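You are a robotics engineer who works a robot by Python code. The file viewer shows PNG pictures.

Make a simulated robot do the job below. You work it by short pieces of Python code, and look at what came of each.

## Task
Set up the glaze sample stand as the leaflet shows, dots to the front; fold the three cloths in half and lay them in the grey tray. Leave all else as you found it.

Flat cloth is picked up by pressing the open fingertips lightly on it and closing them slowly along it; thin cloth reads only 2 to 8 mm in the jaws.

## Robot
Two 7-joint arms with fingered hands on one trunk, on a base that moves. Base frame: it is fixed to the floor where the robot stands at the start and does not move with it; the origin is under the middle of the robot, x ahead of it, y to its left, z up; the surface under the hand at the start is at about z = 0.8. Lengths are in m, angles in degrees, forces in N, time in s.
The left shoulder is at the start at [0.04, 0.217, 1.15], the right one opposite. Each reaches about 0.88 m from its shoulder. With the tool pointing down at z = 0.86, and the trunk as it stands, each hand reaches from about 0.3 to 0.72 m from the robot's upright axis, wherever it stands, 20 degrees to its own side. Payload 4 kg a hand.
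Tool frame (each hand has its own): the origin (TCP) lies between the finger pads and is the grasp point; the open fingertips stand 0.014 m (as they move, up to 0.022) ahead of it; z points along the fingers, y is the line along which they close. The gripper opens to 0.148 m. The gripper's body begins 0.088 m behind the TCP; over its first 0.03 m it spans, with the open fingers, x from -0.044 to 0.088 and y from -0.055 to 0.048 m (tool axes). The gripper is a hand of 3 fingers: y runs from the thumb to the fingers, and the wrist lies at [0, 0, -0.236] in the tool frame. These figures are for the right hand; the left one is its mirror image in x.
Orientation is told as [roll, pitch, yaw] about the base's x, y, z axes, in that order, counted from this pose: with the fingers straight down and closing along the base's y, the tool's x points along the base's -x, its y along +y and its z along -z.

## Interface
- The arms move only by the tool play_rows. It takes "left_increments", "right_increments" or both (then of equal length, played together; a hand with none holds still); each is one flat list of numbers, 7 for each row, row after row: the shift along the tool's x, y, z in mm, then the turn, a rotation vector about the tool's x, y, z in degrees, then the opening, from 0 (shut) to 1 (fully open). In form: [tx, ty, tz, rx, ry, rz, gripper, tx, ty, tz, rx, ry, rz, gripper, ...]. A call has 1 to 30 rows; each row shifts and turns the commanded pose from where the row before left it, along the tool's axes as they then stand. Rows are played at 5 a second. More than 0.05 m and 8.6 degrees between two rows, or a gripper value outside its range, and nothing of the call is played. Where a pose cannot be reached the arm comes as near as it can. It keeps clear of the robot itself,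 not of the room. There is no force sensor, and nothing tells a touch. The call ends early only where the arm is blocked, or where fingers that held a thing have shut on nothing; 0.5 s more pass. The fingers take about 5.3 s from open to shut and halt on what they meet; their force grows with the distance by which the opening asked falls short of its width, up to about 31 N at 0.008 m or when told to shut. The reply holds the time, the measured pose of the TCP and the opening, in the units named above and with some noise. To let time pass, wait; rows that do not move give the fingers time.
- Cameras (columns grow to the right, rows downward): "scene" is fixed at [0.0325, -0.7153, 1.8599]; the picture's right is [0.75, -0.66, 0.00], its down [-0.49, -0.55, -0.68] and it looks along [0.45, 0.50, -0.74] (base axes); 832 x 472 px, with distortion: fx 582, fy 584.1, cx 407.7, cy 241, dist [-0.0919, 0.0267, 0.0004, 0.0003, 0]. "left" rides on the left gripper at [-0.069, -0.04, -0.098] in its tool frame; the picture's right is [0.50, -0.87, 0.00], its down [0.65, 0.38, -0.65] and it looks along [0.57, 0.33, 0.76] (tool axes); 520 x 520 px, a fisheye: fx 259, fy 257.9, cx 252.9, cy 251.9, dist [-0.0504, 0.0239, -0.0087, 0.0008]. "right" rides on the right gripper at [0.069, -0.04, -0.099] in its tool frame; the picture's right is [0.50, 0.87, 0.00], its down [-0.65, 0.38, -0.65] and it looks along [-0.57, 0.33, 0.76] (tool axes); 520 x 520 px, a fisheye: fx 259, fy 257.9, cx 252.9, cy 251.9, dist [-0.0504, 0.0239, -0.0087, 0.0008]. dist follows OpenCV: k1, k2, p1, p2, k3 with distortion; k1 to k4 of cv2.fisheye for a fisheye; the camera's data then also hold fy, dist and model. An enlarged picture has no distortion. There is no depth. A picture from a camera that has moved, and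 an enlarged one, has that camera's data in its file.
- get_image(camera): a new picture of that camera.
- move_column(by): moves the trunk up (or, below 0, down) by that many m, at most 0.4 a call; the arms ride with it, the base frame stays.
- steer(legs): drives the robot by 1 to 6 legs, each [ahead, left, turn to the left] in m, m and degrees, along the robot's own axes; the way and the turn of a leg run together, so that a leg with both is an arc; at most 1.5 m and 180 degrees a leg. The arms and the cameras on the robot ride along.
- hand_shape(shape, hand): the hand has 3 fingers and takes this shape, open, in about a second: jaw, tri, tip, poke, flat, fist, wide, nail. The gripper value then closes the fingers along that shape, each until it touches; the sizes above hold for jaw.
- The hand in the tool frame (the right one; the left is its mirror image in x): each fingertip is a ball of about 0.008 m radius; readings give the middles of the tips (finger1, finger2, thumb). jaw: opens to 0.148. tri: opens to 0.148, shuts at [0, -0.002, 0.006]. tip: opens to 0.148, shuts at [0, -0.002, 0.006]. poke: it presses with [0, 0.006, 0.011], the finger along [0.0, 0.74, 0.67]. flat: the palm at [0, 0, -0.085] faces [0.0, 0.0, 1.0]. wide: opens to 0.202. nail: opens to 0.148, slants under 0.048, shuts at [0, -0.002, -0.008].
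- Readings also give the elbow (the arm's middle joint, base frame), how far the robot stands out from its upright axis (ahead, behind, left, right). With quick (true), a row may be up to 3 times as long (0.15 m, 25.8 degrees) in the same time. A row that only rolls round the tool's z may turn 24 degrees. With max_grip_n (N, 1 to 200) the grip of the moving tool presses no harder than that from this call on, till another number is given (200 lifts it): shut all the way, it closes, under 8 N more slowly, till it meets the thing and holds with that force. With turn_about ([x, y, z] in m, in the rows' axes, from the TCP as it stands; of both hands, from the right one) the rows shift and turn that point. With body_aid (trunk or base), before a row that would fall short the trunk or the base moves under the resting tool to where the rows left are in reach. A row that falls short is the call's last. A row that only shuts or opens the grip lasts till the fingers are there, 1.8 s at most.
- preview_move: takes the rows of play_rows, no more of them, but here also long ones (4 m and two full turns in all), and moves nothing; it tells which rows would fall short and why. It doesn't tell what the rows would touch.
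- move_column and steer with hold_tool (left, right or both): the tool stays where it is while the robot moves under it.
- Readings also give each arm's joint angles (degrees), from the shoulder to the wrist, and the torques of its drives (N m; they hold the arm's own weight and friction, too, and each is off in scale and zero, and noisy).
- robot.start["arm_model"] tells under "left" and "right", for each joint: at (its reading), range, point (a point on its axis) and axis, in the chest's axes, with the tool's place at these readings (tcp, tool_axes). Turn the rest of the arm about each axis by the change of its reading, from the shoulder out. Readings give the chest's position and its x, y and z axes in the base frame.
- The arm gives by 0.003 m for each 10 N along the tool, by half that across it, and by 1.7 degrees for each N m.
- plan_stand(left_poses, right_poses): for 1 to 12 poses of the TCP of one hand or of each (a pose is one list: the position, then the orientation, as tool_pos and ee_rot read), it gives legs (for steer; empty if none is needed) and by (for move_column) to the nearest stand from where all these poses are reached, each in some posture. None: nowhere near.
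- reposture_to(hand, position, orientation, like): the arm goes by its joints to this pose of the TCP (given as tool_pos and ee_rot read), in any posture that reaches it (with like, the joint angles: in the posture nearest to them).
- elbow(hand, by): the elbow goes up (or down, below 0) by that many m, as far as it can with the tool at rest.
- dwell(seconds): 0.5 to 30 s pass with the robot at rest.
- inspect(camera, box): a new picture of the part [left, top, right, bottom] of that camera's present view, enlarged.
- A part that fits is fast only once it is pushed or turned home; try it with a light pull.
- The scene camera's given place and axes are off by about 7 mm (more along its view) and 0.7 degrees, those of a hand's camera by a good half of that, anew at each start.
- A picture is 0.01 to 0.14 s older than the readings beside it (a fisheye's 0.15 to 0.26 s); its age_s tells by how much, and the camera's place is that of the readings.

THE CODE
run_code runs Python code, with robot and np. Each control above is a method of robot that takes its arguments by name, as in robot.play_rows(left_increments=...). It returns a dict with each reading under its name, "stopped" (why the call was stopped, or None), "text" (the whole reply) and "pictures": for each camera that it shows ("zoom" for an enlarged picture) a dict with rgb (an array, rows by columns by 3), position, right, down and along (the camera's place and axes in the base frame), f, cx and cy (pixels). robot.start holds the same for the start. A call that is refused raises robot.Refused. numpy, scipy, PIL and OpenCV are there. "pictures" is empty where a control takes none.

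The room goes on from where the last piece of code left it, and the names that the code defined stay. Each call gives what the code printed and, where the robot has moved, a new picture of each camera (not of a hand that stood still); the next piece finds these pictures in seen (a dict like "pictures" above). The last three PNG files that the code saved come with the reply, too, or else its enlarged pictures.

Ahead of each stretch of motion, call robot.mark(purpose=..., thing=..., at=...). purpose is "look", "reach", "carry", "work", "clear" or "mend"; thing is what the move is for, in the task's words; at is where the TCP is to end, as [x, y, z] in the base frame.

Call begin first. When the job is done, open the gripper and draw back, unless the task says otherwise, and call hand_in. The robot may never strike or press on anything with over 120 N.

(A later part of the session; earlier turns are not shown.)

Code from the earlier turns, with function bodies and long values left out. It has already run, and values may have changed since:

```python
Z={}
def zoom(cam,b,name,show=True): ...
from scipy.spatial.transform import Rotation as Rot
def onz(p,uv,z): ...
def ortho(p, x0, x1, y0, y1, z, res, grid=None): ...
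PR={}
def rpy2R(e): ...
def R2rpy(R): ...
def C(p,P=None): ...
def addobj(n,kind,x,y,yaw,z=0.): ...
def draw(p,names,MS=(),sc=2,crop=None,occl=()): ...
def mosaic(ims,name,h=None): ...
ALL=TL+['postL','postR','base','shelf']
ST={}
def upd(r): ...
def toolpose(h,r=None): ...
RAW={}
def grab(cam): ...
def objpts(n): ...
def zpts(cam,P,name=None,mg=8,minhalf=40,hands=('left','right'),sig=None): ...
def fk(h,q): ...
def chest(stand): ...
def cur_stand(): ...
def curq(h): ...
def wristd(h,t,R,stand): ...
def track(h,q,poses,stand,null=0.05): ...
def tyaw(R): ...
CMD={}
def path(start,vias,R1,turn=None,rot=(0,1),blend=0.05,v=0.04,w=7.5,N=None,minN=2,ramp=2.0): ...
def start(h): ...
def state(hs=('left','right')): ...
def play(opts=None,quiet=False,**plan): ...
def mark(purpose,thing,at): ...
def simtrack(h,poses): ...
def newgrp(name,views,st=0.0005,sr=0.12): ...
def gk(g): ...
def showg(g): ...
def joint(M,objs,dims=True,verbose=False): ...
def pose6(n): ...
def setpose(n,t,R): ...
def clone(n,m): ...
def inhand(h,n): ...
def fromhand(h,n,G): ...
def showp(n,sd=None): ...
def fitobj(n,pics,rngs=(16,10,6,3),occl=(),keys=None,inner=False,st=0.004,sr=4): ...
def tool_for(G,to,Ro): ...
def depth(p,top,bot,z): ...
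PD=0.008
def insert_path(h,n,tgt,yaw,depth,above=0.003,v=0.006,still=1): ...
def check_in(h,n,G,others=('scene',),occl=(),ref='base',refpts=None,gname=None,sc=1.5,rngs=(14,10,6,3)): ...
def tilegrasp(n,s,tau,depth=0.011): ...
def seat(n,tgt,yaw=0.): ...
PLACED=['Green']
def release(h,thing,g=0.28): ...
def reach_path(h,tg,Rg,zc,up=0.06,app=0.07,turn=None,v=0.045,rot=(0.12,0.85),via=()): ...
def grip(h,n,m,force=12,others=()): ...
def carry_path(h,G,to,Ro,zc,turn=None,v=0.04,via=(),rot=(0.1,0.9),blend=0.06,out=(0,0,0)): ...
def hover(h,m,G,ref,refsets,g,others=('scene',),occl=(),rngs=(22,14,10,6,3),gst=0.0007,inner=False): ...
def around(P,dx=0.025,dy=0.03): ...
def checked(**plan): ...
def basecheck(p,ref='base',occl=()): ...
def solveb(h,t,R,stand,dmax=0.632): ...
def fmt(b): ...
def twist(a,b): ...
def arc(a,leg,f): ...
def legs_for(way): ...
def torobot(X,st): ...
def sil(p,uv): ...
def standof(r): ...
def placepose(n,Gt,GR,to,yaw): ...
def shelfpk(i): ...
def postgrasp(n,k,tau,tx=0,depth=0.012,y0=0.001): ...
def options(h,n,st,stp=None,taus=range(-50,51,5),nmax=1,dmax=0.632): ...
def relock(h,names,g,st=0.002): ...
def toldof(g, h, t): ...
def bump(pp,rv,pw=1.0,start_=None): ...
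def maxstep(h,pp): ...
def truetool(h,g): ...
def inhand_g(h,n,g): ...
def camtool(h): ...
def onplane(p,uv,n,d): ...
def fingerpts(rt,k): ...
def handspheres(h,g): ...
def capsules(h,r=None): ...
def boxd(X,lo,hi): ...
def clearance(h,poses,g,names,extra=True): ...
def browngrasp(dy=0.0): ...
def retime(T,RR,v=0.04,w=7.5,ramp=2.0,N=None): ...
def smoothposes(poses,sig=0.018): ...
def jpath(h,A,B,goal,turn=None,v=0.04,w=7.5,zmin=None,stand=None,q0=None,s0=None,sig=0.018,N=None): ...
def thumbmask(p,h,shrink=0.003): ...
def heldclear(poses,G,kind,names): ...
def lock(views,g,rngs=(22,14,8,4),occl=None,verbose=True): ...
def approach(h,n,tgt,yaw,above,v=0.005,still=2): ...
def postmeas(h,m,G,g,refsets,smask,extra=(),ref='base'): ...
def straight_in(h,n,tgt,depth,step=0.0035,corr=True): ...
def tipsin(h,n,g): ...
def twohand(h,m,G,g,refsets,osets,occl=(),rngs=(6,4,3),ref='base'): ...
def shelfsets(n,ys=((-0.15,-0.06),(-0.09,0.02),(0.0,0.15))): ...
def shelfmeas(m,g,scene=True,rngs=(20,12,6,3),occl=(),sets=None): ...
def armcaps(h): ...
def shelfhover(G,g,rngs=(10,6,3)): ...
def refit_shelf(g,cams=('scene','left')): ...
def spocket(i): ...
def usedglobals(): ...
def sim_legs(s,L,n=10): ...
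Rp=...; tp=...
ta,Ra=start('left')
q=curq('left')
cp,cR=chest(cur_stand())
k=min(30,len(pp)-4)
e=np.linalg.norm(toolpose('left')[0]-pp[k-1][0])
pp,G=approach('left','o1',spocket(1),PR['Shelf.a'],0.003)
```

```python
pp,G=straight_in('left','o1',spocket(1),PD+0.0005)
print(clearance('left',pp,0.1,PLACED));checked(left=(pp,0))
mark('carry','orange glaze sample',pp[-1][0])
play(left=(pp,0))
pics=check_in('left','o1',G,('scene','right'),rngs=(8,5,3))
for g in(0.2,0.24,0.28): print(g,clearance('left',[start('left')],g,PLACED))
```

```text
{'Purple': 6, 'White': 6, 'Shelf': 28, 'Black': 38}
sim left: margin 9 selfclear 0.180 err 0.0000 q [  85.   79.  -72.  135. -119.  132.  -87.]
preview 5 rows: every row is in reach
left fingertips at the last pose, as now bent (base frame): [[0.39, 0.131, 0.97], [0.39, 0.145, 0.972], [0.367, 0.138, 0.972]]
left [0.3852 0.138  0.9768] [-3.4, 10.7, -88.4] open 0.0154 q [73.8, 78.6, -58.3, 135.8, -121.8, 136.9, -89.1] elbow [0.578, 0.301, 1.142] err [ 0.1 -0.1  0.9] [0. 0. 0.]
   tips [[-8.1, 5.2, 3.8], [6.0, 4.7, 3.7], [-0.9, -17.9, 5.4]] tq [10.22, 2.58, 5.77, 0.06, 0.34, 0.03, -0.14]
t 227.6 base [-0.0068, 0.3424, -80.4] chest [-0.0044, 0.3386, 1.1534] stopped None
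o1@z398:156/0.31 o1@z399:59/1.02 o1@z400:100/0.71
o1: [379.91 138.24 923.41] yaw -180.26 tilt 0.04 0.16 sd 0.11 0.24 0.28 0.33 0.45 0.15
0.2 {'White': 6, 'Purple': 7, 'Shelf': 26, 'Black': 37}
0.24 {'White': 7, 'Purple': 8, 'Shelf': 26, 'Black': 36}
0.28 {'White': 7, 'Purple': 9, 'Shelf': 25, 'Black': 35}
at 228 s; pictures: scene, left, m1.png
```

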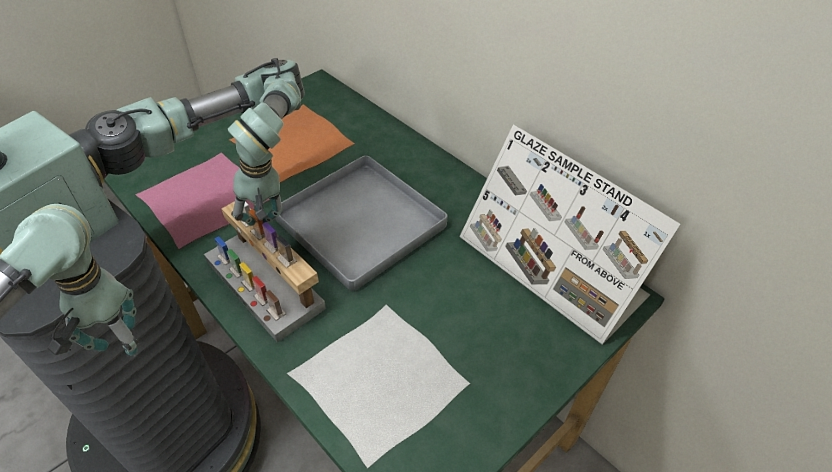

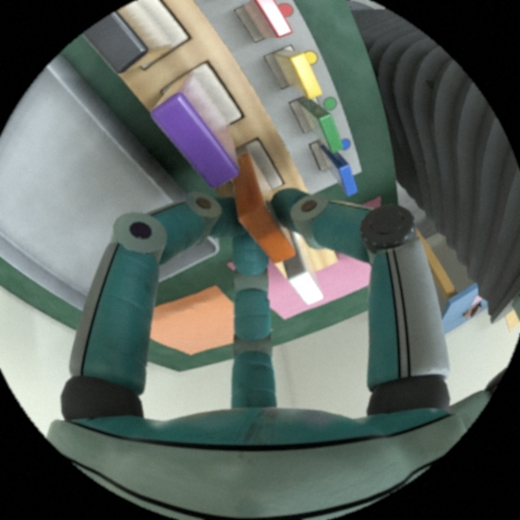

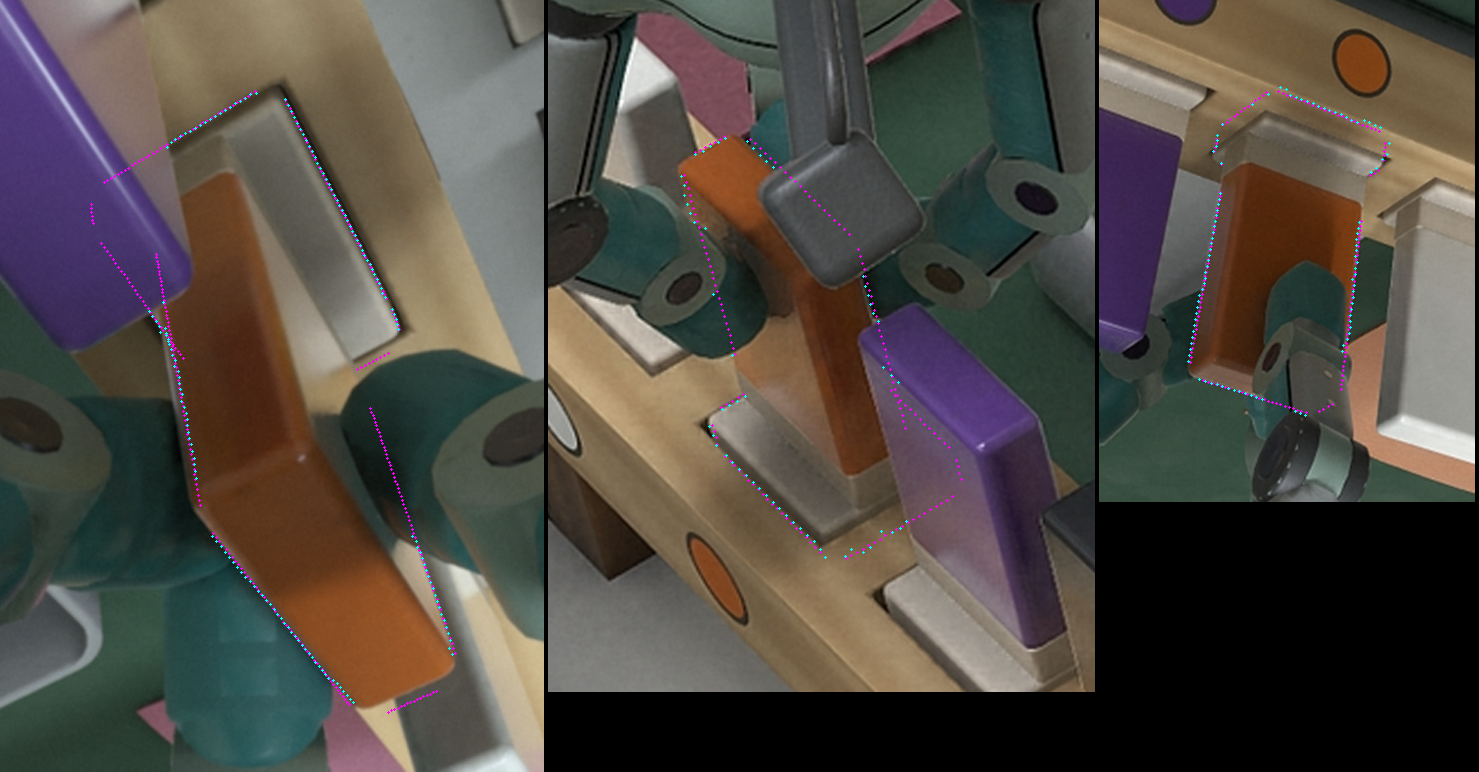

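```python
addobj('Orange','tile',*spocket(1)[:2],0.0);seat('Orange',spocket(1)-[0,0,PD]);PLACED.append('Orange')
if 'orange' in ALL: ALL.remove('orange')
release('left','orange glaze sample',0.26)
sc_=grab('scene')
zw=zoom('scene',[275,295,480,471],'zw');zp=zoom('scene',[125,140,285,255],'zp');zt=zoom('scene',[265,145,460,295],'zt')
print(type(zw),zw.keys() if isinstance(zw,dict) else '')
print([k for k in RAW.keys()][:20] if isinstance(RAW,dict) else type(RAW), len(Z))
```

```text
zw 2.64 times; it has an f, cx and cy of its own (474, 832, 3)
zp 4.03 times; it has an f, cx and cy of its own (474, 832, 3)
zt 3.14 times; it has an f, cx and cy of its own (474, 832, 3)
<class 'dict'> dict_keys(['position', 'right', 'down', 'along', 'f', 'cx', 'cy', 'age_s', 'rgb'])
['scene', 'left', 'right'] 305
at 229 s; pictures: scene, left, zw.png, zp.png, zt.png
```

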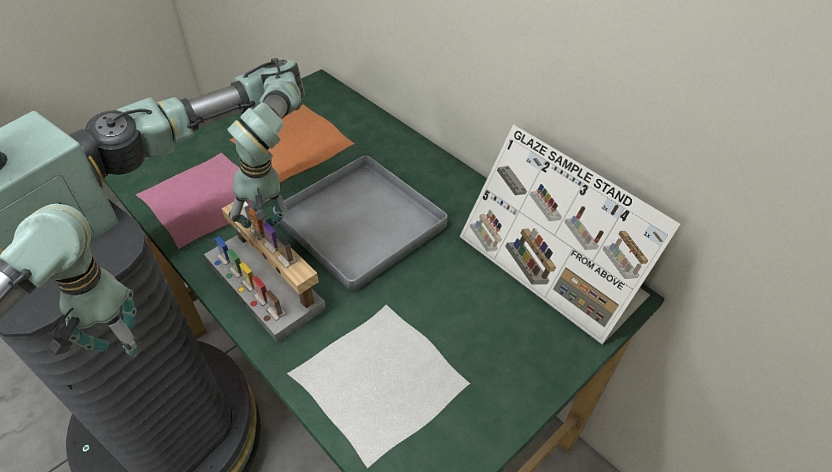

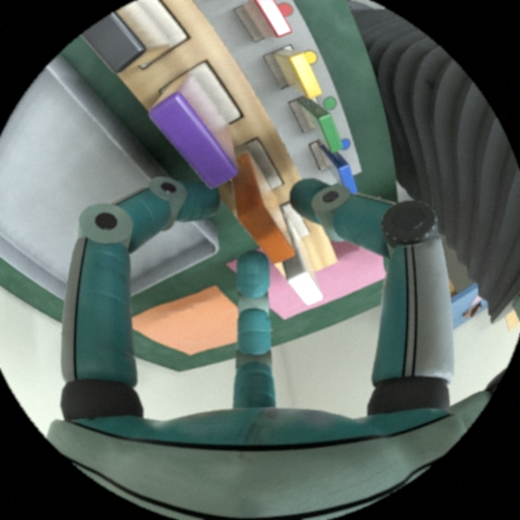

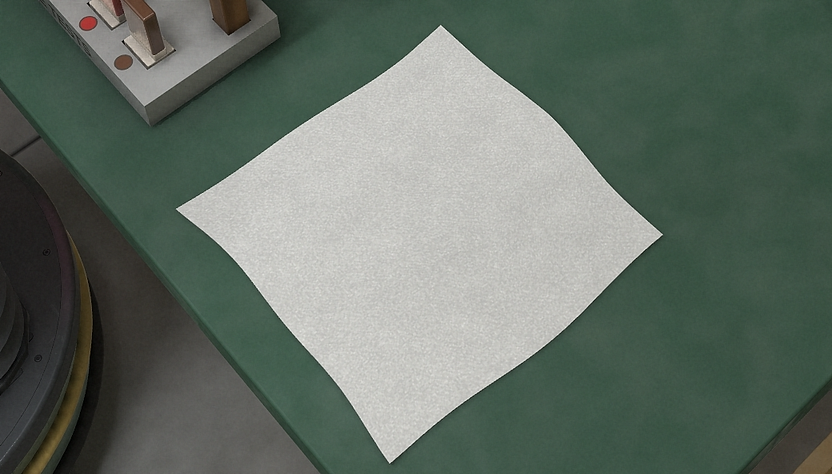

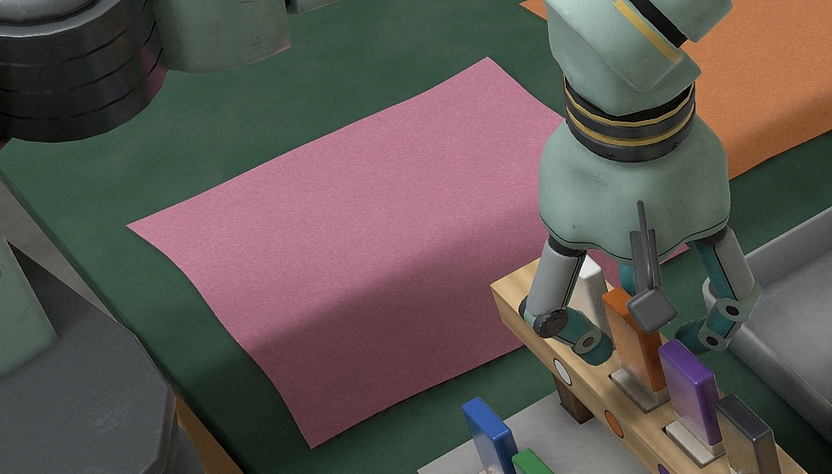

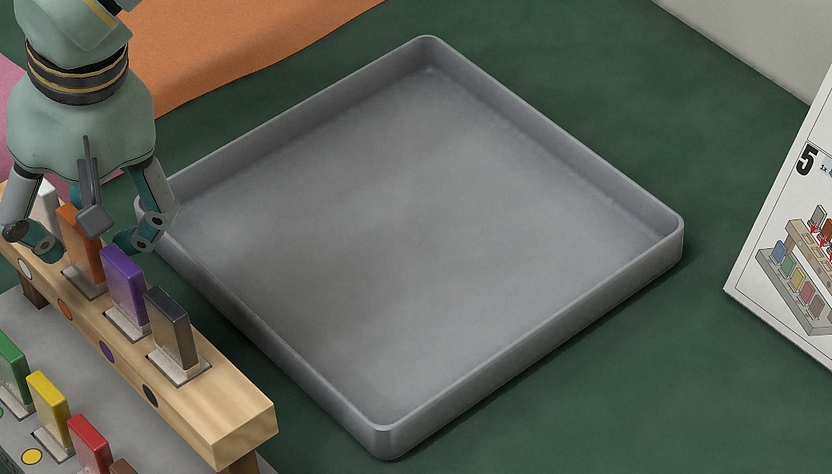

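```python
import cv2
from PIL import Image
p0=dict(robot.start['pictures']['scene']);p0['cam']='scene'
print(sc_.keys())
for nm,p_ in(('o0.png',p0),('o1.png',sc_)):
    im=ortho(C(p_),0.15,1.0,-0.5,0.75,0.802,0.001,0.05)
    print(type(im),np.shape(im))
    (im if isinstance(im,Image.Image) else Image.fromarray(im)).save(nm)
```

```text
dict_keys(['position', 'right', 'down', 'along', 'f', 'cx', 'cy', 'fy', 'dist', 'model', 'age_s', 'rgb', 'cam', 'name'])
<class 'numpy.ndarray'> (850, 1250, 3)
<class 'numpy.ndarray'> (850, 1250, 3)
at 229 s; pictures: o0.png, o1.png
```

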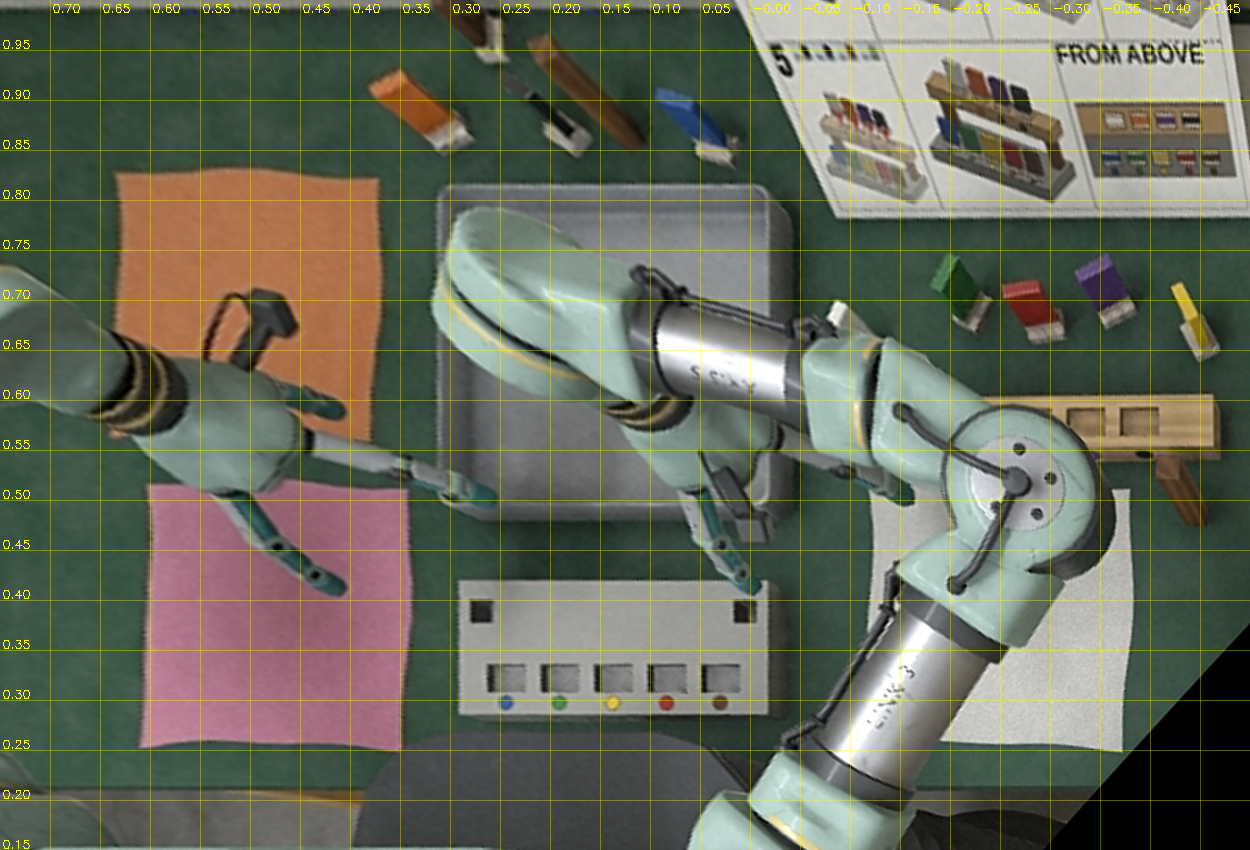

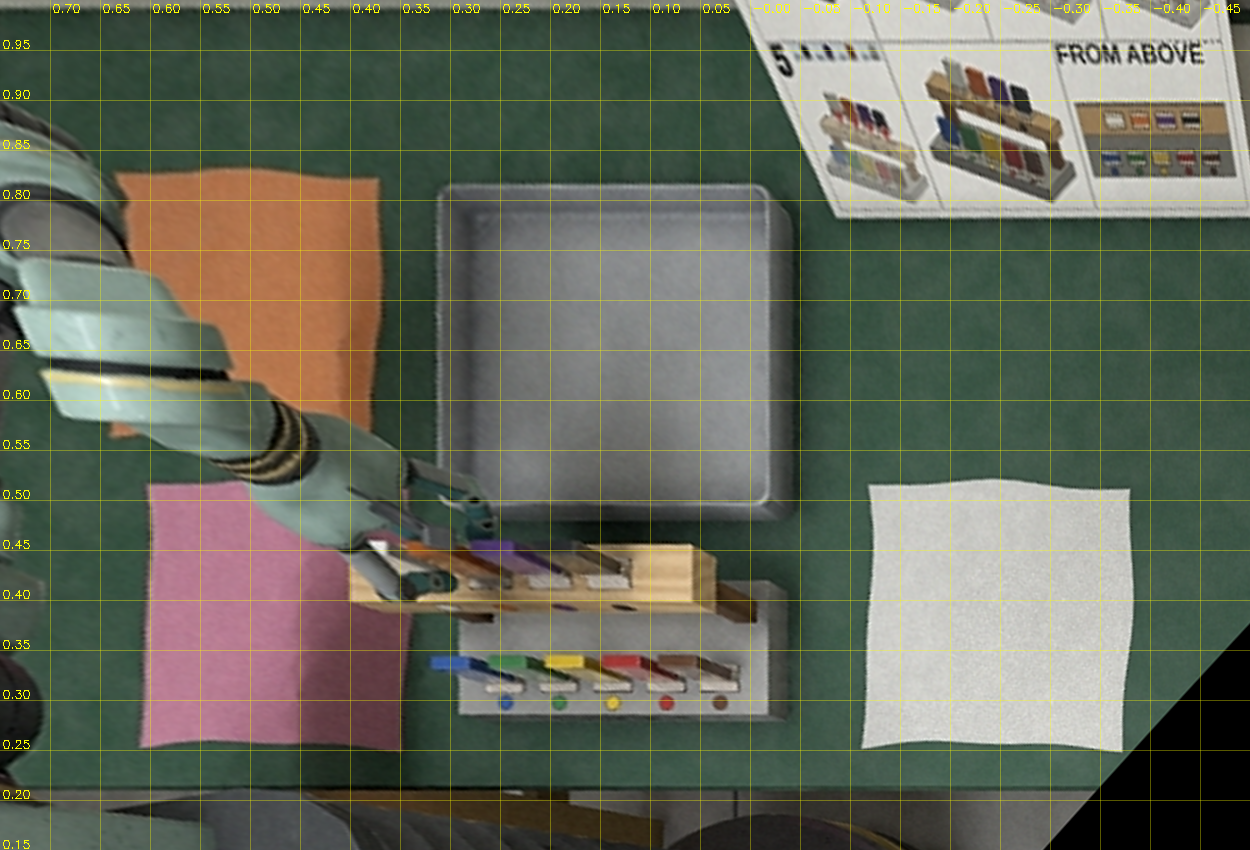

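```python
print({k:v for k,v in ST.items() if k not in('pictures','text')})
r_=robot.start
print({k:v for k,v in r_.items() if k not in('pictures','arm_model')})
```

```text
{'stopped': None, 'time': 229.0, 'left_tool_pos': [0.3851, 0.1385, 0.9763], 'left_ee_rot': [-3.4, 10.7, -88.4], 'left_opening': 0.0403, 'left_shape': 'jaw', 'left_fingertips': [[-0.0227, 0.0136, 0.0053], [0.0225, 0.0145, 0.0062], [0.0001, -0.0282, 0.0066]], 'left_joint angles': [73.7, 78.6, -58.3, 135.9, -121.8, 136.8, -89.0], 'left_joint torques': [11.29, 1.54, 5.19, -0.39, 0.22, 0.12, -0.16], 'left_elbow': [0.578, 0.302, 1.142], 'right_tool_pos': [0.0297, -0.0357, 1.0746], 'right_ee_rot': [-0.1, 0.0, 9.4], 'right_opening': 0.0427, 'right_shape': 'jaw', 'right_fingertips': [[0.0252, 0.0141, 0.0058], [-0.0252, 0.0154, 0.0061], [0.0, -0.0292, 0.0065]], 'right_joint angles': [106.2, 18.3, -78.6, 112.3, -112.0, 122.6, 54.9], 'right_joint torques': [15.2, -1.11, 4.66, -2.69, 0.22, 0.44, -0.01], 'right_elbow': [-0.242, -0.083, 1.259], 'trunk travel left (down, up)': [-0.324, 0.181], 'robot x, y, heading': [-0.0068, 0.3424, -80.4], 'stands out': [0.46, 0.28, 0.64, 0.36], 'chest position': [-0.0043, 0.3386, 1.1534], 'chest axes': [[0.1665, -0.986, -0.0037], [0.986, 0.1665, -0.0016], [0.0021, -0.0033, 1.0]], 'arm_model': {'left': {'at': [96.34, 41.12, -81.62, 118.95, -122.02, 122.26, -53.21], 'range': [[-66.0, 170.0], [-23.0, 147.0], [-147.0, 147.0], [2.0, 144.0], [-164.0, 164.0], [-164.0, 164.0], [-172.0, 172.0]], 'point': [[0.0349, 0.1465, 0.001], [0.0349, 0.2166, 0.001], [0.1169, 0.2887, 0.0104], [0.3272, 0.4344, 0.0392], [0.3728, 0.3546, 0.058], [0.4084, 0.1713, 0.0864], [0.4088, 0.1713, 0.0314]], 'axis': [[0.0, -1.0, 0.0], [-0.1148, 0.0, 0.9934], [-0.7484, -0.6576, -0.0865], [0.2089, -0.1099, -0.9717],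 [-0.1886, 0.9705, -0.1503], [0.5143, 0.6934, 0.5046], [-0.0071, -0.0011, 1.0]], 'slides': [False, False, False, False, False, False, False], 'tcp': [0.4101, 0.1715, -0.1493], 'tool_axes': [[-1.0, -0.0011, -0.0071], [-0.0011, 1.0, 0.0011], [0.0071, 0.0011, -1.0]]}, 'right': {'at': [93.78, 41.65, -75.48, 119.25, -126.07, 129.83, 122.33], 'range': [[-66.0, 170.0], [-23.0, 147.0], [-147.0, 147.0], [2.0, 144.0], [-164.0, 164.0], [-164.0, 164.0], [-172.0, 172.0]], 'point': [[0.0349, -0.1464, 0.001], [0.0349, -0.2165, 0.001], [0.1166, -0.2893, 0.0068], [0.3259, -0.4375, 0.0291], [0.3707, -0.3593, 0.0554], [0.4047, -0.1788, 0.0993], [0.4051, -0.1787, 0.0443]], 'axis': [[0.0, -1.0, 0.0], [0.0704, 0.0, -0.9975], [0.7454, -0.6646, 0.0526], [-0.2344, -0.1873, 0.9539], [0.1803, 0.9559, 0.232], [-0.4589, 0.732, -0.5035], [0.008, 0.0005, -1.0]], 'slides': [False, False, False, False, False, False, False], 'tcp': [0.4066, -0.1787, -0.1364], 'tool_axes': [[-1.0, 0.0003, -0.008], [0.0003, 1.0, 0.0005], [0.008, 0.0005, -1.0]]}}, "left joints allow a turn about the tool's z of": [80.0, -280.0], "right joints allow a turn about the tool's z of": [140.0, -230.0], 'stopped in leg 2': 'the robot was blocked; the commanded pose is now the measured one'}
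{'stopped': None, 'text': 'time: 0.0\nleft_tool_pos: [0.4189, 0.1714, 0.9954]\nleft_ee_rot: [0.1, 0.1, 0.1]\nleft_opening: 0.148\nleft_shape: jaw\nleft_fingertips: [[-0.0708, 0.0412, 0.0064], [0.0711, 0.0414, 0.0061], [-0.0003, -0.0823, 0.0062]]\nleft_joint angles: [96.3, 41.1, -81.6, 119.0, -122.0, 122.3, -53.2]\nleft_joint torques: [22.95, -1.15, 6.24, -0.73, 0.07, -0.13, -0.13]\nleft_elbow: [0.332, 0.434, 1.187]\nright_tool_pos: [0.4155, -0.1787, 1.0083]\nright_ee_rot: [0.0, 0.1, 0.0]\nright_opening: 0.148\nright_shape: jaw\nright_fingertips: [[0.0707, 0.0404, 0.0062], [-0.0714, 0.0407, 0.0056], [0.0001, -0.0817, 0.0061]]\nright_joint angles: [93.8, 41.6, -75.5, 119.2, -126.1, 129.8, 122.3]\nright_joint torques: [14.5, -2.4, 4.1, -1.56, 0.09, 0.53, 0.0]\nright_elbow: [0.331, -0.438, 1.177]\ntrunk travel left (down, up): [-0.321, 0.185]\nrobot x, y, heading: [0.0001, 0.0037, 0.1]\nstands out: [0.51, 0.28, 0.5, 0.51]\nchest position: [0.0051, 0.0, 1.1492]\nchest axes: [[1.0, 0.0, -0.0044], [0.0, 1.0, 0.0], [0.0044, 0.0, 1.0]]', 'time': 0.0, 'left_tool_pos': [0.4189, 0.1714, 0.9954], 'left_ee_rot': [0.1, 0.1, 0.1], 'left_opening': 0.148, 'left_shape': 'jaw', 'left_fingertips': [[-0.0708, 0.0412, 0.0064], [0.0711, 0.0414, 0.0061], [-0.0003, -0.0823, 0.0062]], 'left_joint angles': [96.3, 41.1, -81.6, 119.0, -122.0, 122.3, -53.2], 'left_joint torques': [22.95, -1.15, 6.24, -0.73, 0.07, -0.13, -0.13], 'left_elbow': [0.332, 0.434, 1.187], 'right_tool_pos': [0.4155, -0.1787, 1.0083], 'right_ee_rot': [0.0, 0.1, 0.0], 'right_opening': 0.148, 'right_shape': 'jaw', 'right_fingertips': [[0.0707, 0.0404, 0.0062], [-0.0714, 0.0407, 0.0056], [0.0001, -0.0817, 0.0061]], 'right_joint angles': [93.8, 41.6, -75.5, 119.2, -126.1, 129.8, 122.3], 'right_joint torques': [14.5, -2.4, 4.1, -1.56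, 0.09, 0.53, 0.0], 'right_elbow': [0.331, -0.438, 1.177], 'trunk travel left (down, up)': [-0.321, 0.185], 'robot x, y, heading': [0.0001, 0.0037, 0.1], 'stands out': [0.51, 0.28, 0.5, 0.51], 'chest position': [0.0051, 0.0, 1.1492], 'chest axes': [[1.0, 0.0, -0.0044], [0.0, 1.0, 0.0], [0.0044, 0.0, 1.0]]}
at 229 s; pictures: none, as the robot has not moved
```

```python
from scipy import ndimage as ndi
def topview(p_,x0,x1,y0,y1,z=0.802,res=0.0005): return ortho(C(p_),x0,x1,y0,y1,z,res,None)
def cmask(im,name):
    a=im.astype(float);r,g,b=a[...,0],a[...,1],a[...,2];s=r+g+b+1
    if name=='white': m=(a.min(2)>120)&(np.abs(r-g)<18)
    elif name=='pink': m=(r/s>0.37)&(b>g*1.02)
    else: m=(r/s>0.42)&(g>b*1.15)
    m=ndi.binary_opening(m,iterations=3);l,n=ndi.label(m);k=np.argmax(ndi.sum(m,l,range(1,n+1)))+1
    return ndi.binary_fill_holes(l==k)
def outline(p_,name,box,z=0.802,res=0.0005):
    x0,x1,y0,y1=box;im=topview(p_,x0,x1,y0,y1,z,res);m=cmask(im,name)
    ii,jj=np.nonzero(m);X=x1-(ii+.5)*res;Y=y1-(jj+.5)*res
    cs=[(X[k],Y[k]) for k in(np.argmax(-X+Y),np.argmax(-X-Y),np.argmax(X-Y),np.argmax(X+Y))]
    print(name,'area',round(m.sum()*res**2,4),'centre',np.round([X.mean(),Y.mean()],4),'corners NL,NR,FR,FL',np.round(cs,4).tolist())
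    for yy in np.linspace(Y.min()+0.02,Y.max()-0.02,7):
        s=np.abs(Y-yy)<res;print('   y %.3f x %.4f %.4f mid %.4f'%(yy,X[s].min(),X[s].max(),(X[s].min()+X[s].max())/2))
    s=np.abs(X-X.mean())<res;print('   at mid y %.4f %.4f'%(Y[s].min(),Y[s].max()))
    return im,m
zw['cam']='scene'
_=outline(zw,'white',(0.22,0.55,-0.41,-0.08))
import glob;print(sorted(glob.glob('*scene*'))[-12:])
for q4 in(5,10,15,20,25,30,37):
    qq=curq('left').copy();qq[3]=np.radians(q4);P7=fk('left',qq)[2];print(q4,round(np.linalg.norm(P7[5]-P7[1]),4),end='; ')
```

```text
white area 0.0675 centre [ 0.3855 -0.2495] corners NL,NR,FR,FL [[0.2533, -0.1132], [0.2498, -0.3728], [0.5103, -0.3793], [0.5143, -0.1212]]
   y -0.364 x 0.2488 0.5103 mid 0.3795
   y -0.325 x 0.2543 0.5108 mid 0.3825
   y -0.287 x 0.2568 0.5163 mid 0.3865
   y -0.248 x 0.2563 0.5208 mid 0.3885
   y -0.210 x 0.2583 0.5183 mid 0.3883
   y -0.172 x 0.2593 0.5152 mid 0.3872
   y -0.133 x 0.2548 0.5148 mid 0.3848
   at mid y -0.3833 -0.1197
[]
5 0.645; 10 0.6459; 15 0.6455; 20 0.6439; 25 0.6411; 30 0.6371; 37 0.6295;
at 229 s; pictures: none, as the robot has not moved
```

```python
BOXES=[(np.array([0.373,0.015,0.93]),np.array([0.385,0.209,0.99])),(np.array([0.355,-0.035,0.80]),np.array([0.403,0.259,0.932])),(np.array([0.275,-0.04,0.80]),np.array([0.41,0.263,0.832])),(np.array([0.30,0.0,0.80]),np.array([0.32,0.225,0.89]))]
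def ptbox(P,lo,hi): return np.linalg.norm(np.maximum(np.maximum(lo-P,P-hi),0),axis=-1)
def armpts(h,q,stn):
    cp,cR=chest(stn);P7=fk(h,np.array(q))[2];W=cp+P7@cR.T;out=[]
    for a,b,r in((1,3,0.055),(3,5,0.05)):
        for u in np.linspace(0,1,12): out.append(np.r_[W[a]+(W[b]-W[a])*u,r])
    out+= [np.r_[W[3],0.08],np.r_[W[5],0.065]]
    return np.array(out),W
def armclear(h,q,stn):
    A,W=armpts(h,q,stn);return min((ptbox(A[:,:3],lo,hi)-A[:,3]).min() for lo,hi in BOXES)
def handR(tilt=0.,lean=0.,yaw=90.):
    # tilt>0: the fingers point away from the robot (+x); lean>0: the wrist leans toward +y
    return Rot.from_euler('x',-lean,degrees=True).as_matrix()@Rot.from_euler('y',-tilt,degrees=True).as_matrix()@rpy2R([0,0,yaw])
print(np.round(handR(20,0)[:,2],2),np.round(handR(0,20)[:,2],2))
for yr in(0.24,0.28,0.32):
    stn=(-0.004,yr,0.0,0.004);print('y_r',yr)
    for nm,x,yc,z,tl in(('pink',0.386,0.474,0.815,0),('up',0.45,0.474,0.99,0),('tray0',0.70,0.119,0.96,25),('tray1',0.535,0.119,0.83,15)):
        for h,s in(('left',1),('right',-1)):
            t=np.array([x,yc+s*0.095,z]);R=handR(tl);b=solveb(h,t,R,stn,0.642)
            print('  ',nm,h,round(wristd(h,t,R,stn),3),None if b is None else (fmt(b),'elbow',np.round(armpts(h,b[1],stn)[1][3],3).tolist(),'clear',round(armclear(h,b[1],stn),3)))
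S_=handspheres('right',0.28);print(np.shape(S_));print(np.round(S_,3) if np.size(S_)<400 else '')
```

```text
[ 0.34  0.   -0.94] [ 0.   -0.34 -0.94]
y_r 0.24
   pink left 0.382 ('0.060 d0.38 [74, 66, -91, 120, -132, 96, 26]', 'elbow', [0.207, 0.777, 1.105], 'clear', np.float64(0.267))
   pink right 0.509 ('0.036 d0.51 [86, -9, -104, 88, -121, 91, 70]', 'elbow', [0.391, 0.108, 1.119], 'clear', np.float64(0.049))
   up left 0.435 ('0.092 d0.43 [107, 59, -100, 107, -117, 112, 11]', 'elbow', [0.242, 0.755, 1.212], 'clear', np.float64(0.365))
   up right 0.55 ('0.036 d0.55 [105, -9, -97, 75, -105, 103, 50]', 'elbow', [0.382, 0.108, 1.241], 'clear', np.float64(0.171))
   tray0 left 0.615 ('0.049 d0.61 [97, -4, -104, 47, -118, 82, 30]', 'elbow', [0.397, 0.404, 1.192], 'clear', np.float64(0.195))
   tray0 right 0.565 ('0.105 d0.56 [97, 29, -99, 70, -122, 80, 21]', 'elbow', [0.367, -0.13, 1.187], 'clear', np.float64(0.165))
   tray1 left 0.51 ('0.074 d0.51 [90, 6, -109, 87, -128, 83, 62]', 'elbow', [0.402, 0.469, 1.146], 'clear', np.float64(0.047))
   tray1 right 0.448 ('0.071 d0.45 [85, 43, -100, 104, -136, 84, 42]', 'elbow', [0.323, -0.202, 1.122], 'clear', np.float64(0.047))
y_r 0.28
   pink left 0.372 ('0.055 d0.37 [77, 60, -95, 122, -133, 96, 34]', 'elbow', [0.237, 0.799, 1.105], 'clear', np.float64(0.267))
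   pink right 0.482 ('0.051 d0.48 [86, -3, -105, 95, -122, 91, 72]', 'elbow', [0.398, 0.109, 1.121], 'clear', np.float64(0.052))
   up left 0.426 ('0.086 d0.43 [107, 55, -100, 109, -115, 110, 18]', 'elbow', [0.264, 0.777, 1.217], 'clear', np.float64(0.365))
   up right 0.525 ('0.052 d0.53 [105, -2, -97, 83, -106, 102, 52]', 'elbow', [0.389, 0.107, 1.243], 'clear', np.float64(0.173))
   tray0 left 0.631 ('0.028 d0.63 [96, -12, -103, 35, -118, 82, 26]', 'elbow', [0.387, 0.394, 1.183], 'clear', np.float64(0.187))
   tray0 right 0.566 ('0.106 d0.57 [96, 33, -98, 69, -122, 80, 16]', 'elbow', [0.356, -0.112, 1.183], 'clear', np.float64(0.151))
   tray1 left 0.53 ('0.058 d0.53 [90, 0, -109, 81, -127, 83, 62]', 'elbow', [0.401, 0.47, 1.144], 'clear', np.float64(0.047))
   tray1 right 0.45 ('0.071 d0.45 [83, 48, -97, 104, -135, 84, 36]', 'elbow', [0.301, -0.187, 1.116], 'clear', np.float64(0.047))
y_r 0.32
   pink left 0.366 ('0.052 d0.37 [79, 54, -98, 123, -133, 96, 42]', 'elbow', [0.268, 0.816, 1.107], 'clear', np.float64(0.267))
   pink right 0.457 ('0.067 d0.46 [86, 4, -105, 102, -124, 91, 73]', 'elbow', [0.401, 0.109, 1.122], 'clear', np.float64(0.052))
   up left 0.421 ('0.083 d0.42 [106, 50, -99, 111, -114, 109, 25]', 'elbow', [0.286, 0.795, 1.222], 'clear', np.float64(0.365))
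   up right 0.502 ('0.068 d0.50 [105, 4, -97, 90, -107, 102, 52]', 'elbow', [0.391, 0.106, 1.244], 'clear', np.float64(0.174))
   tray0 left 0.65 None
   tray0 right 0.57 ('0.107 d0.57 [95, 37, -96, 67, -121, 79, 11]', 'elbow', [0.346, -0.091, 1.178], 'clear', np.float64(0.138))
   tray1 left 0.552 ('0.042 d0.55 [89, -6, -108, 74, -125, 83, 61]', 'elbow', [0.396, 0.469, 1.14], 'clear', np.float64(0.047))
   tray1 right 0.455 ('0.073 d0.46 [80, 53, -94, 102, -135, 84, 30]', 'elbow', [0.278, -0.168, 1.111], 'clear', np.float64(0.047))
(35, 4)
[[ 0.025  0.014  0.006  0.008]
 [ 0.029  0.017 -0.001  0.01 ]
 [ 0.033  0.019 -0.007  0.011]
 [ 0.037  0.021 -0.014  0.013]
 [ 0.041  0.024 -0.024  0.013]
 [ 0.045  0.026 -0.034  0.013]
 [ 0.049  0.028 -0.044  0.013]
 [ 0.044  0.025 -0.059  0.013]
 [ 0.039  0.023 -0.075  0.013]
 [ 0.035  0.02  -0.09   0.014]
 [-0.025  0.014  0.006  0.008]
 [-0.029  0.017 -0.001  0.01 ]
 [-0.033  0.019 -0.007  0.011]
 [-0.037  0.021 -0.014  0.013]
 [-0.041  0.024 -0.024  0.013]
 [-0.045  0.026 -0.034  0.013]
 [-0.049  0.028 -0.044  0.013]
 [-0.044  0.025 -0.059  0.013]
 [-0.039  0.023 -0.075  0.013]
 [-0.035  0.02  -0.09   0.014]
 [ 0.    -0.029  0.006  0.008]
 [ 0.    -0.033 -0.001  0.01 ]
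 [ 0.    -0.038 -0.007  0.011]
 [ 0.    -0.042 -0.014  0.013]
 [ 0.    -0.047 -0.024  0.013]
 [ 0.    -0.052 -0.034  0.013]
 [ 0.    -0.056 -0.044  0.013]
 [ 0.    -0.051 -0.059  0.013]
 [ 0.    -0.045 -0.075  0.013]
 [ 0.    -0.04  -0.09   0.014]
 [ 0.     0.    -0.125  0.052]
 [ 0.     0.    -0.18   0.045]
 [ 0.     0.    -0.236  0.055]
 [ 0.074 -0.043 -0.108  0.022]
 [ 0.05  -0.03  -0.12   0.018]]
at 229 s; pictures: none, as the robot has not moved
```

```python
ta,Ra=start('left')
pp=path((ta,Ra),[ta-Ra[:,2]*0.055,np.array([0.415,0.07,1.065])],rpy2R([0,0,-50]),rot=(0.3,1),blend=0.03,v=0.04)
for t,R in pp: print(np.round(t,3),np.round(R2rpy(R),1),round(wristd('left',t,R,cur_stand()),3))
print(clearance('left',pp,0.26,PLACED));checked(left=(pp,0.26))
L=legs_for([cur_stand()[:3],(-0.062,0.305,-40),(-0.005,0.26,0)])
for o in sim_legs(cur_stand(),L)[1::2]: print(np.round(o,3),end=' ')
```

```text
[0.386 0.136 0.985] [ -3.4  10.7 -88.4] 0.315
[0.388 0.131 1.011] [ -3.4  10.7 -88.4] 0.327
[0.391 0.122 1.028] [ -2.8   9.  -82.2] 0.335
[0.395 0.114 1.037] [ -2.3   7.2 -75.7] 0.341
[0.399 0.105 1.044] [ -1.7   5.4 -69.3] 0.345
[0.403 0.095 1.05 ] [ -1.1   3.6 -62.8] 0.35
[0.408 0.085 1.056] [ -0.6   1.8 -56.4] 0.355
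[0.413 0.075 1.062] [ -0.1   0.4 -51.6] 0.363
[0.415 0.07  1.065] [  0.   0. -50.] 0.367
{'Orange': 6, 'White': 8, 'Purple': 9, 'Shelf': 34, 'Black': 38}
sim left: margin 10 selfclear 0.183 err 0.0000 q [ 112.   74.  -85.  123. -123.  138.  -59.]
preview 9 rows: every row is in reach
left fingertips at the last pose, as now bent (base frame): [[0.44, 0.061, 1.06], [0.411, 0.097, 1.059], [0.394, 0.052, 1.059]]
leg [0.0054, -0.07, 40.4152] gap [np.float64(0.044), np.float64(0.043), np.float64(0.042), np.float64(0.041), np.float64(0.041), np.float64(0.041), np.float64(0.042), np.float64(0.044), np.float64(0.046)]
leg [0.0704, -0.0233, 40.0] gap [np.float64(0.046), np.float64(0.038), np.float64(0.031), np.float64(0.024), np.float64(0.018), np.float64(0.013), np.float64(0.008), np.float64(0.003), np.float64(0.0)]
[ -0.018   0.339 -72.332] [ -0.031   0.333 -64.249] [ -0.043   0.325 -56.166] [ -0.053   0.316 -48.083] [ -0.062   0.305 -40.   ] [ -0.053   0.293 -32.   ] [ -0.043   0.282 -24.   ] [ -0.032   0.273 -16.   ] [-0.019  0.266 -8.   ] [-0.005  0.26  -0.   ]
at 229 s; pictures: scene
```

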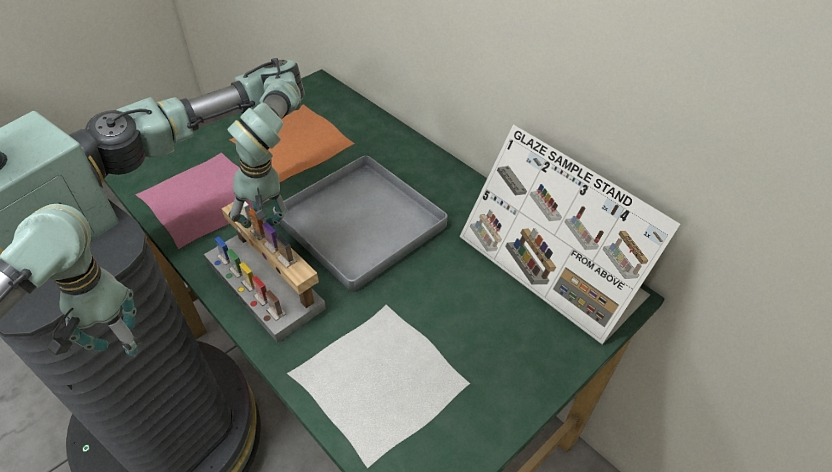

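```python
mark('clear','orange glaze sample',pp[-1][0])
play(left=(pp,0.26))
for c in('scene','right'): grab(c)
P_=np.vstack([objpts(n) for n in('White','Orange','Purple','Black','Blue','Brown')])
pz=zpts('scene',P_);pz['mask']=None
mosaic([draw(pz,['White','Orange','Purple','Black','Blue','Green','Yellow','Red','Brown','Shelf'],(),2,60)],'m1.png')
zp=zoom('scene',[125,140,285,255],'zp',show=False);zp['cam']='scene'
zo=zoom('scene',[220,95,365,195],'zo',show=False);zo['cam']='scene'
L=legs_for([cur_stand()[:3],(-0.066,0.305,-40),(-0.012,0.26,0)])
mark('reach','pink cloth',[0.386,0.474,0.815])
r=upd(robot.steer(legs=L));CMD.clear();print(r['stopped'],[k for k in r if 'stopped' in k])
state();print(cur_stand())
```

```text
left [0.4149 0.0701 1.0649] [-0.1, -0.2, -49.9] open 0.0385 q [98.1, 73.5, -67.4, 124.2, -131.3, 149.2, -65.4] elbow [0.572, 0.271, 1.184] err [-0.1  0.1 -0.1] [-0.22 -0.05  0.1 ]
   tips [[-23.0, 13.9, 6.4], [24.1, 13.9, 6.1], [0.1, -28.2, 6.6]] tq [13.26, -1.94, 5.42, -0.98, 0.11, -0.09, -0.18]
t 231.5 base [-0.0068, 0.3424, -80.4] chest [-0.0043, 0.3385, 1.153] stopped None
zp 4.03 times; it has an f, cx and cy of its own (474, 832, 3)
zo 4.65 times; it has an f, cx and cy of its own (474, 832, 3)
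leg [0.0033, -0.0735, 40.4152] gap [np.float64(0.044), np.float64(0.043), np.float64(0.043), np.float64(0.043), np.float64(0.043), np.float64(0.044), np.float64(0.045), np.float64(0.047), np.float64(0.05)]
leg [0.0675, -0.0243, 40.0] gap [np.float64(0.05), np.float64(0.042), np.float64(0.036), np.float64(0.029), np.float64(0.024), np.float64(0.018), np.float64(0.014), np.float64(0.01), np.float64(0.007)]
None ['stopped']
left [0.3266 0.6257 1.0653] [-0.1, -0.2, 30.0] open 0.0385 q [98.1, 73.5, -67.3, 124.3, -131.3, 149.2, -65.4] elbow [0.157, 0.816, 1.184]
   tips [[-23.0, 13.9, 6.4], [24.1, 13.9, 6.1], [0.1, -28.2, 6.6]] tq [14.04, -2.75, 5.16, -1.3, -0.07, -0.1, -0.17]
right [0.3634 0.2278 1.0749] [-0.1, 0.0, 89.3] open 0.0427 q [106.2, 18.3, -78.5, 112.4, -112.0, 122.7, 55.0] elbow [0.363, -0.048, 1.259]
   tips [[25.2, 14.1, 5.8], [-25.2, 15.4, 6.1], [0.0, -29.2, 6.5]] tq [14.46, -1.32, 4.18, -2.61, 0.06, 0.4, -0.01]
t 235.7 base [-0.015, 0.2609, -0.5] chest [-0.0107, 0.2602, 1.1531] stopped None
(np.float64(-0.01579979802649866), np.float64(0.2602453882024358), np.float64(-0.5099189743901534), np.float64(0.0039000000000000146))
at 236 s; pictures: scene, right, left, m1.png
```

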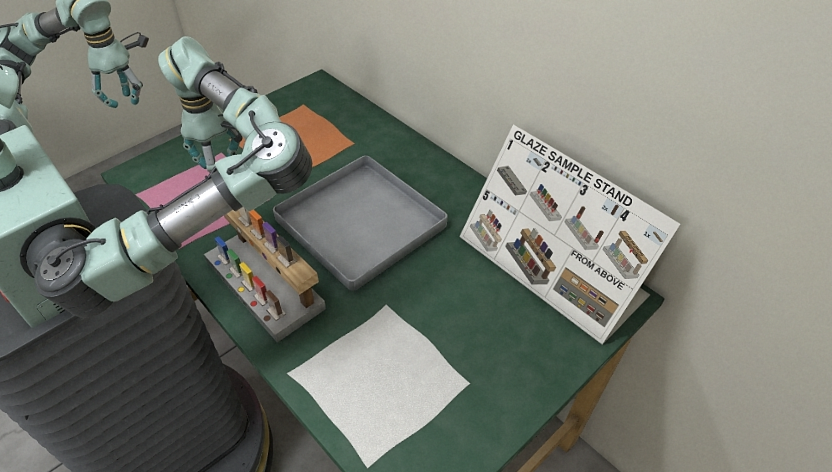

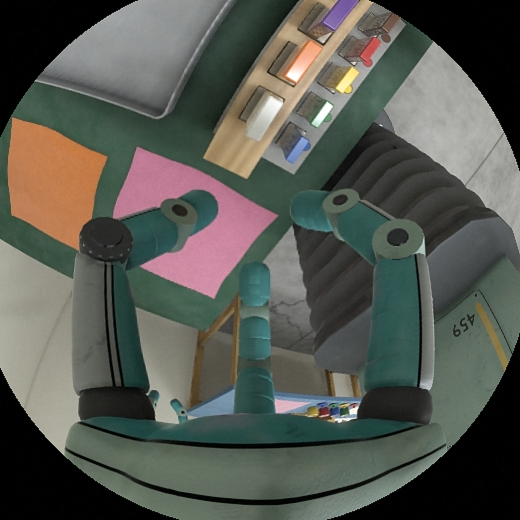

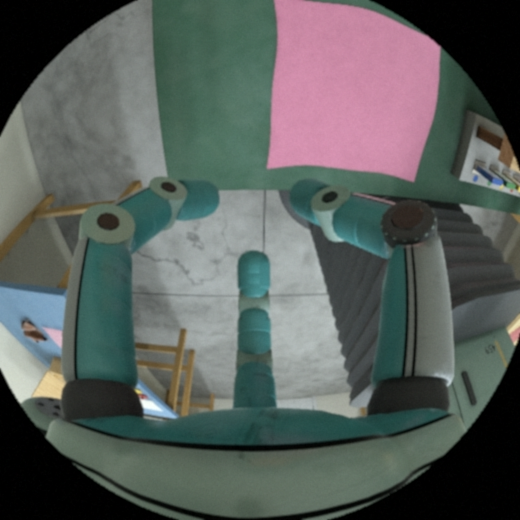

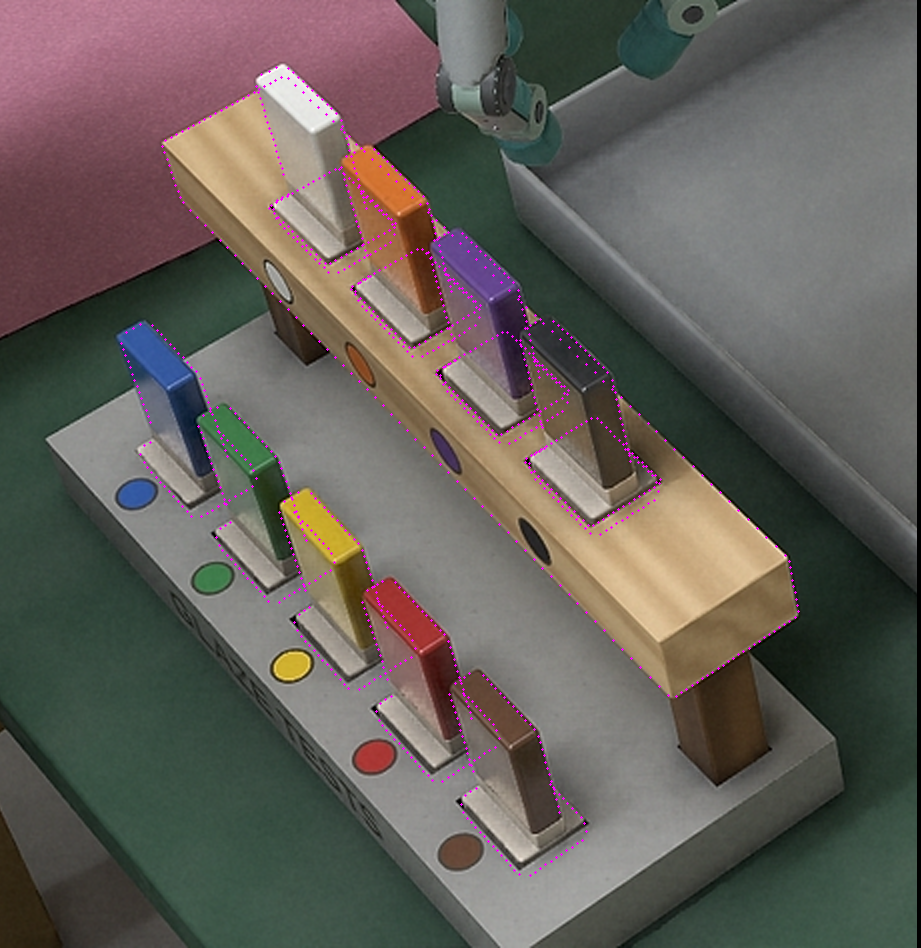

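```python
pl=grab('left');pr=grab('right')
ims=[]
for p_,nm,bx in((zp,'pink',(0.22,0.55,0.31,0.64)),(pl,'pink',(0.22,0.55,0.31,0.64)),(zo,'orange',(0.53,0.86,0.34,0.67)),(pr,'orange',(0.53,0.86,0.34,0.67))):
    im,m=outline(p_,nm,bx);im=im.copy();im[m^ndi.binary_erosion(m)]=(255,255,0);ims.append(cv2.resize(im,None,fx=0.6,fy=0.6,interpolation=cv2.INTER_AREA))
mosaic(ims,'m1.png')
print('bench feet',[np.round(onz(C(pl),uv,0.0),2) for uv in((138,184),(182,333),(193,353))])
```

```text
pink area 0.0629 centre [0.3828 0.4783] corners NL,NR,FR,FL [[0.2543, 0.6073], [0.2508, 0.3468], [0.4928, 0.3422], [0.5148, 0.5983]]
   y 0.356 x 0.2493 0.5003 mid 0.3748
   y 0.395 x 0.2553 0.5118 mid 0.3835
   y 0.433 x 0.2573 0.5168 mid 0.3870
   y 0.472 x 0.2568 0.5208 mid 0.3888
   y 0.510 x 0.2588 0.5192 mid 0.3890
   y 0.549 x 0.2598 0.5158 mid 0.3878
   y 0.587 x 0.2553 0.5152 mid 0.3852
   at mid y 0.3367 0.6008
pink area 0.0672 centre [0.3856 0.4691] corners NL,NR,FR,FL [[0.2548, 0.6053], [0.2513, 0.3468], [0.5063, 0.3358], [0.5123, 0.5963]]
   y 0.354 x 0.2488 0.5123 mid 0.3805
   y 0.393 x 0.2548 0.5108 mid 0.3828
   y 0.431 x 0.2573 0.5158 mid 0.3865
   y 0.470 x 0.2568 0.5202 mid 0.3885
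   y 0.508 x 0.2588 0.5178 mid 0.3883
   y 0.547 x 0.2598 0.5148 mid 0.3873
   y 0.585 x 0.2553 0.5133 mid 0.3843
   at mid y 0.3357 0.5993
orange area 0.0338 centre [0.7597 0.4874] corners NL,NR,FR,FL [[0.7372, 0.6203], [0.6752, 0.3672], [0.8202, 0.3703], [0.8262, 0.6298]]
   y 0.385 x 0.6773 0.8207 mid 0.7490
   y 0.423 x 0.6757 0.8217 mid 0.7488
   y 0.461 x 0.6857 0.8273 mid 0.7565
   y 0.498 x 0.6963 0.8307 mid 0.7635
   y 0.536 x 0.7027 0.8302 mid 0.7665
   y 0.574 x 0.7132 0.8267 mid 0.7700
   y 0.611 x 0.7312 0.8262 mid 0.7787
   at mid y 0.3678 0.6258
orange area 0.0652 centre [0.7009 0.496 ] corners NL,NR,FR,FL [[0.5988, 0.6313], [0.5622, 0.3768], [0.8202, 0.3718], [0.8278, 0.6248]]
   y 0.385 x 0.5597 0.8207 mid 0.6903
   y 0.423 x 0.5657 0.8217 mid 0.6937
   y 0.461 x 0.5682 0.8282 mid 0.6982
   y 0.499 x 0.5682 0.8317 mid 0.7000
   y 0.537 x 0.5757 0.8307 mid 0.7032
   y 0.575 x 0.5922 0.8262 mid 0.7092
   y 0.613 x 0.5968 0.8267 mid 0.7117
   at mid y 0.3653 0.6293
bench feet [array([[-0.12,  1.23,  0.  ]]), array([[-1.55,  1.27,  0.  ]]), array([[-1.95,  1.25,  0.  ]])]
at 236 s; pictures: m1.png
```

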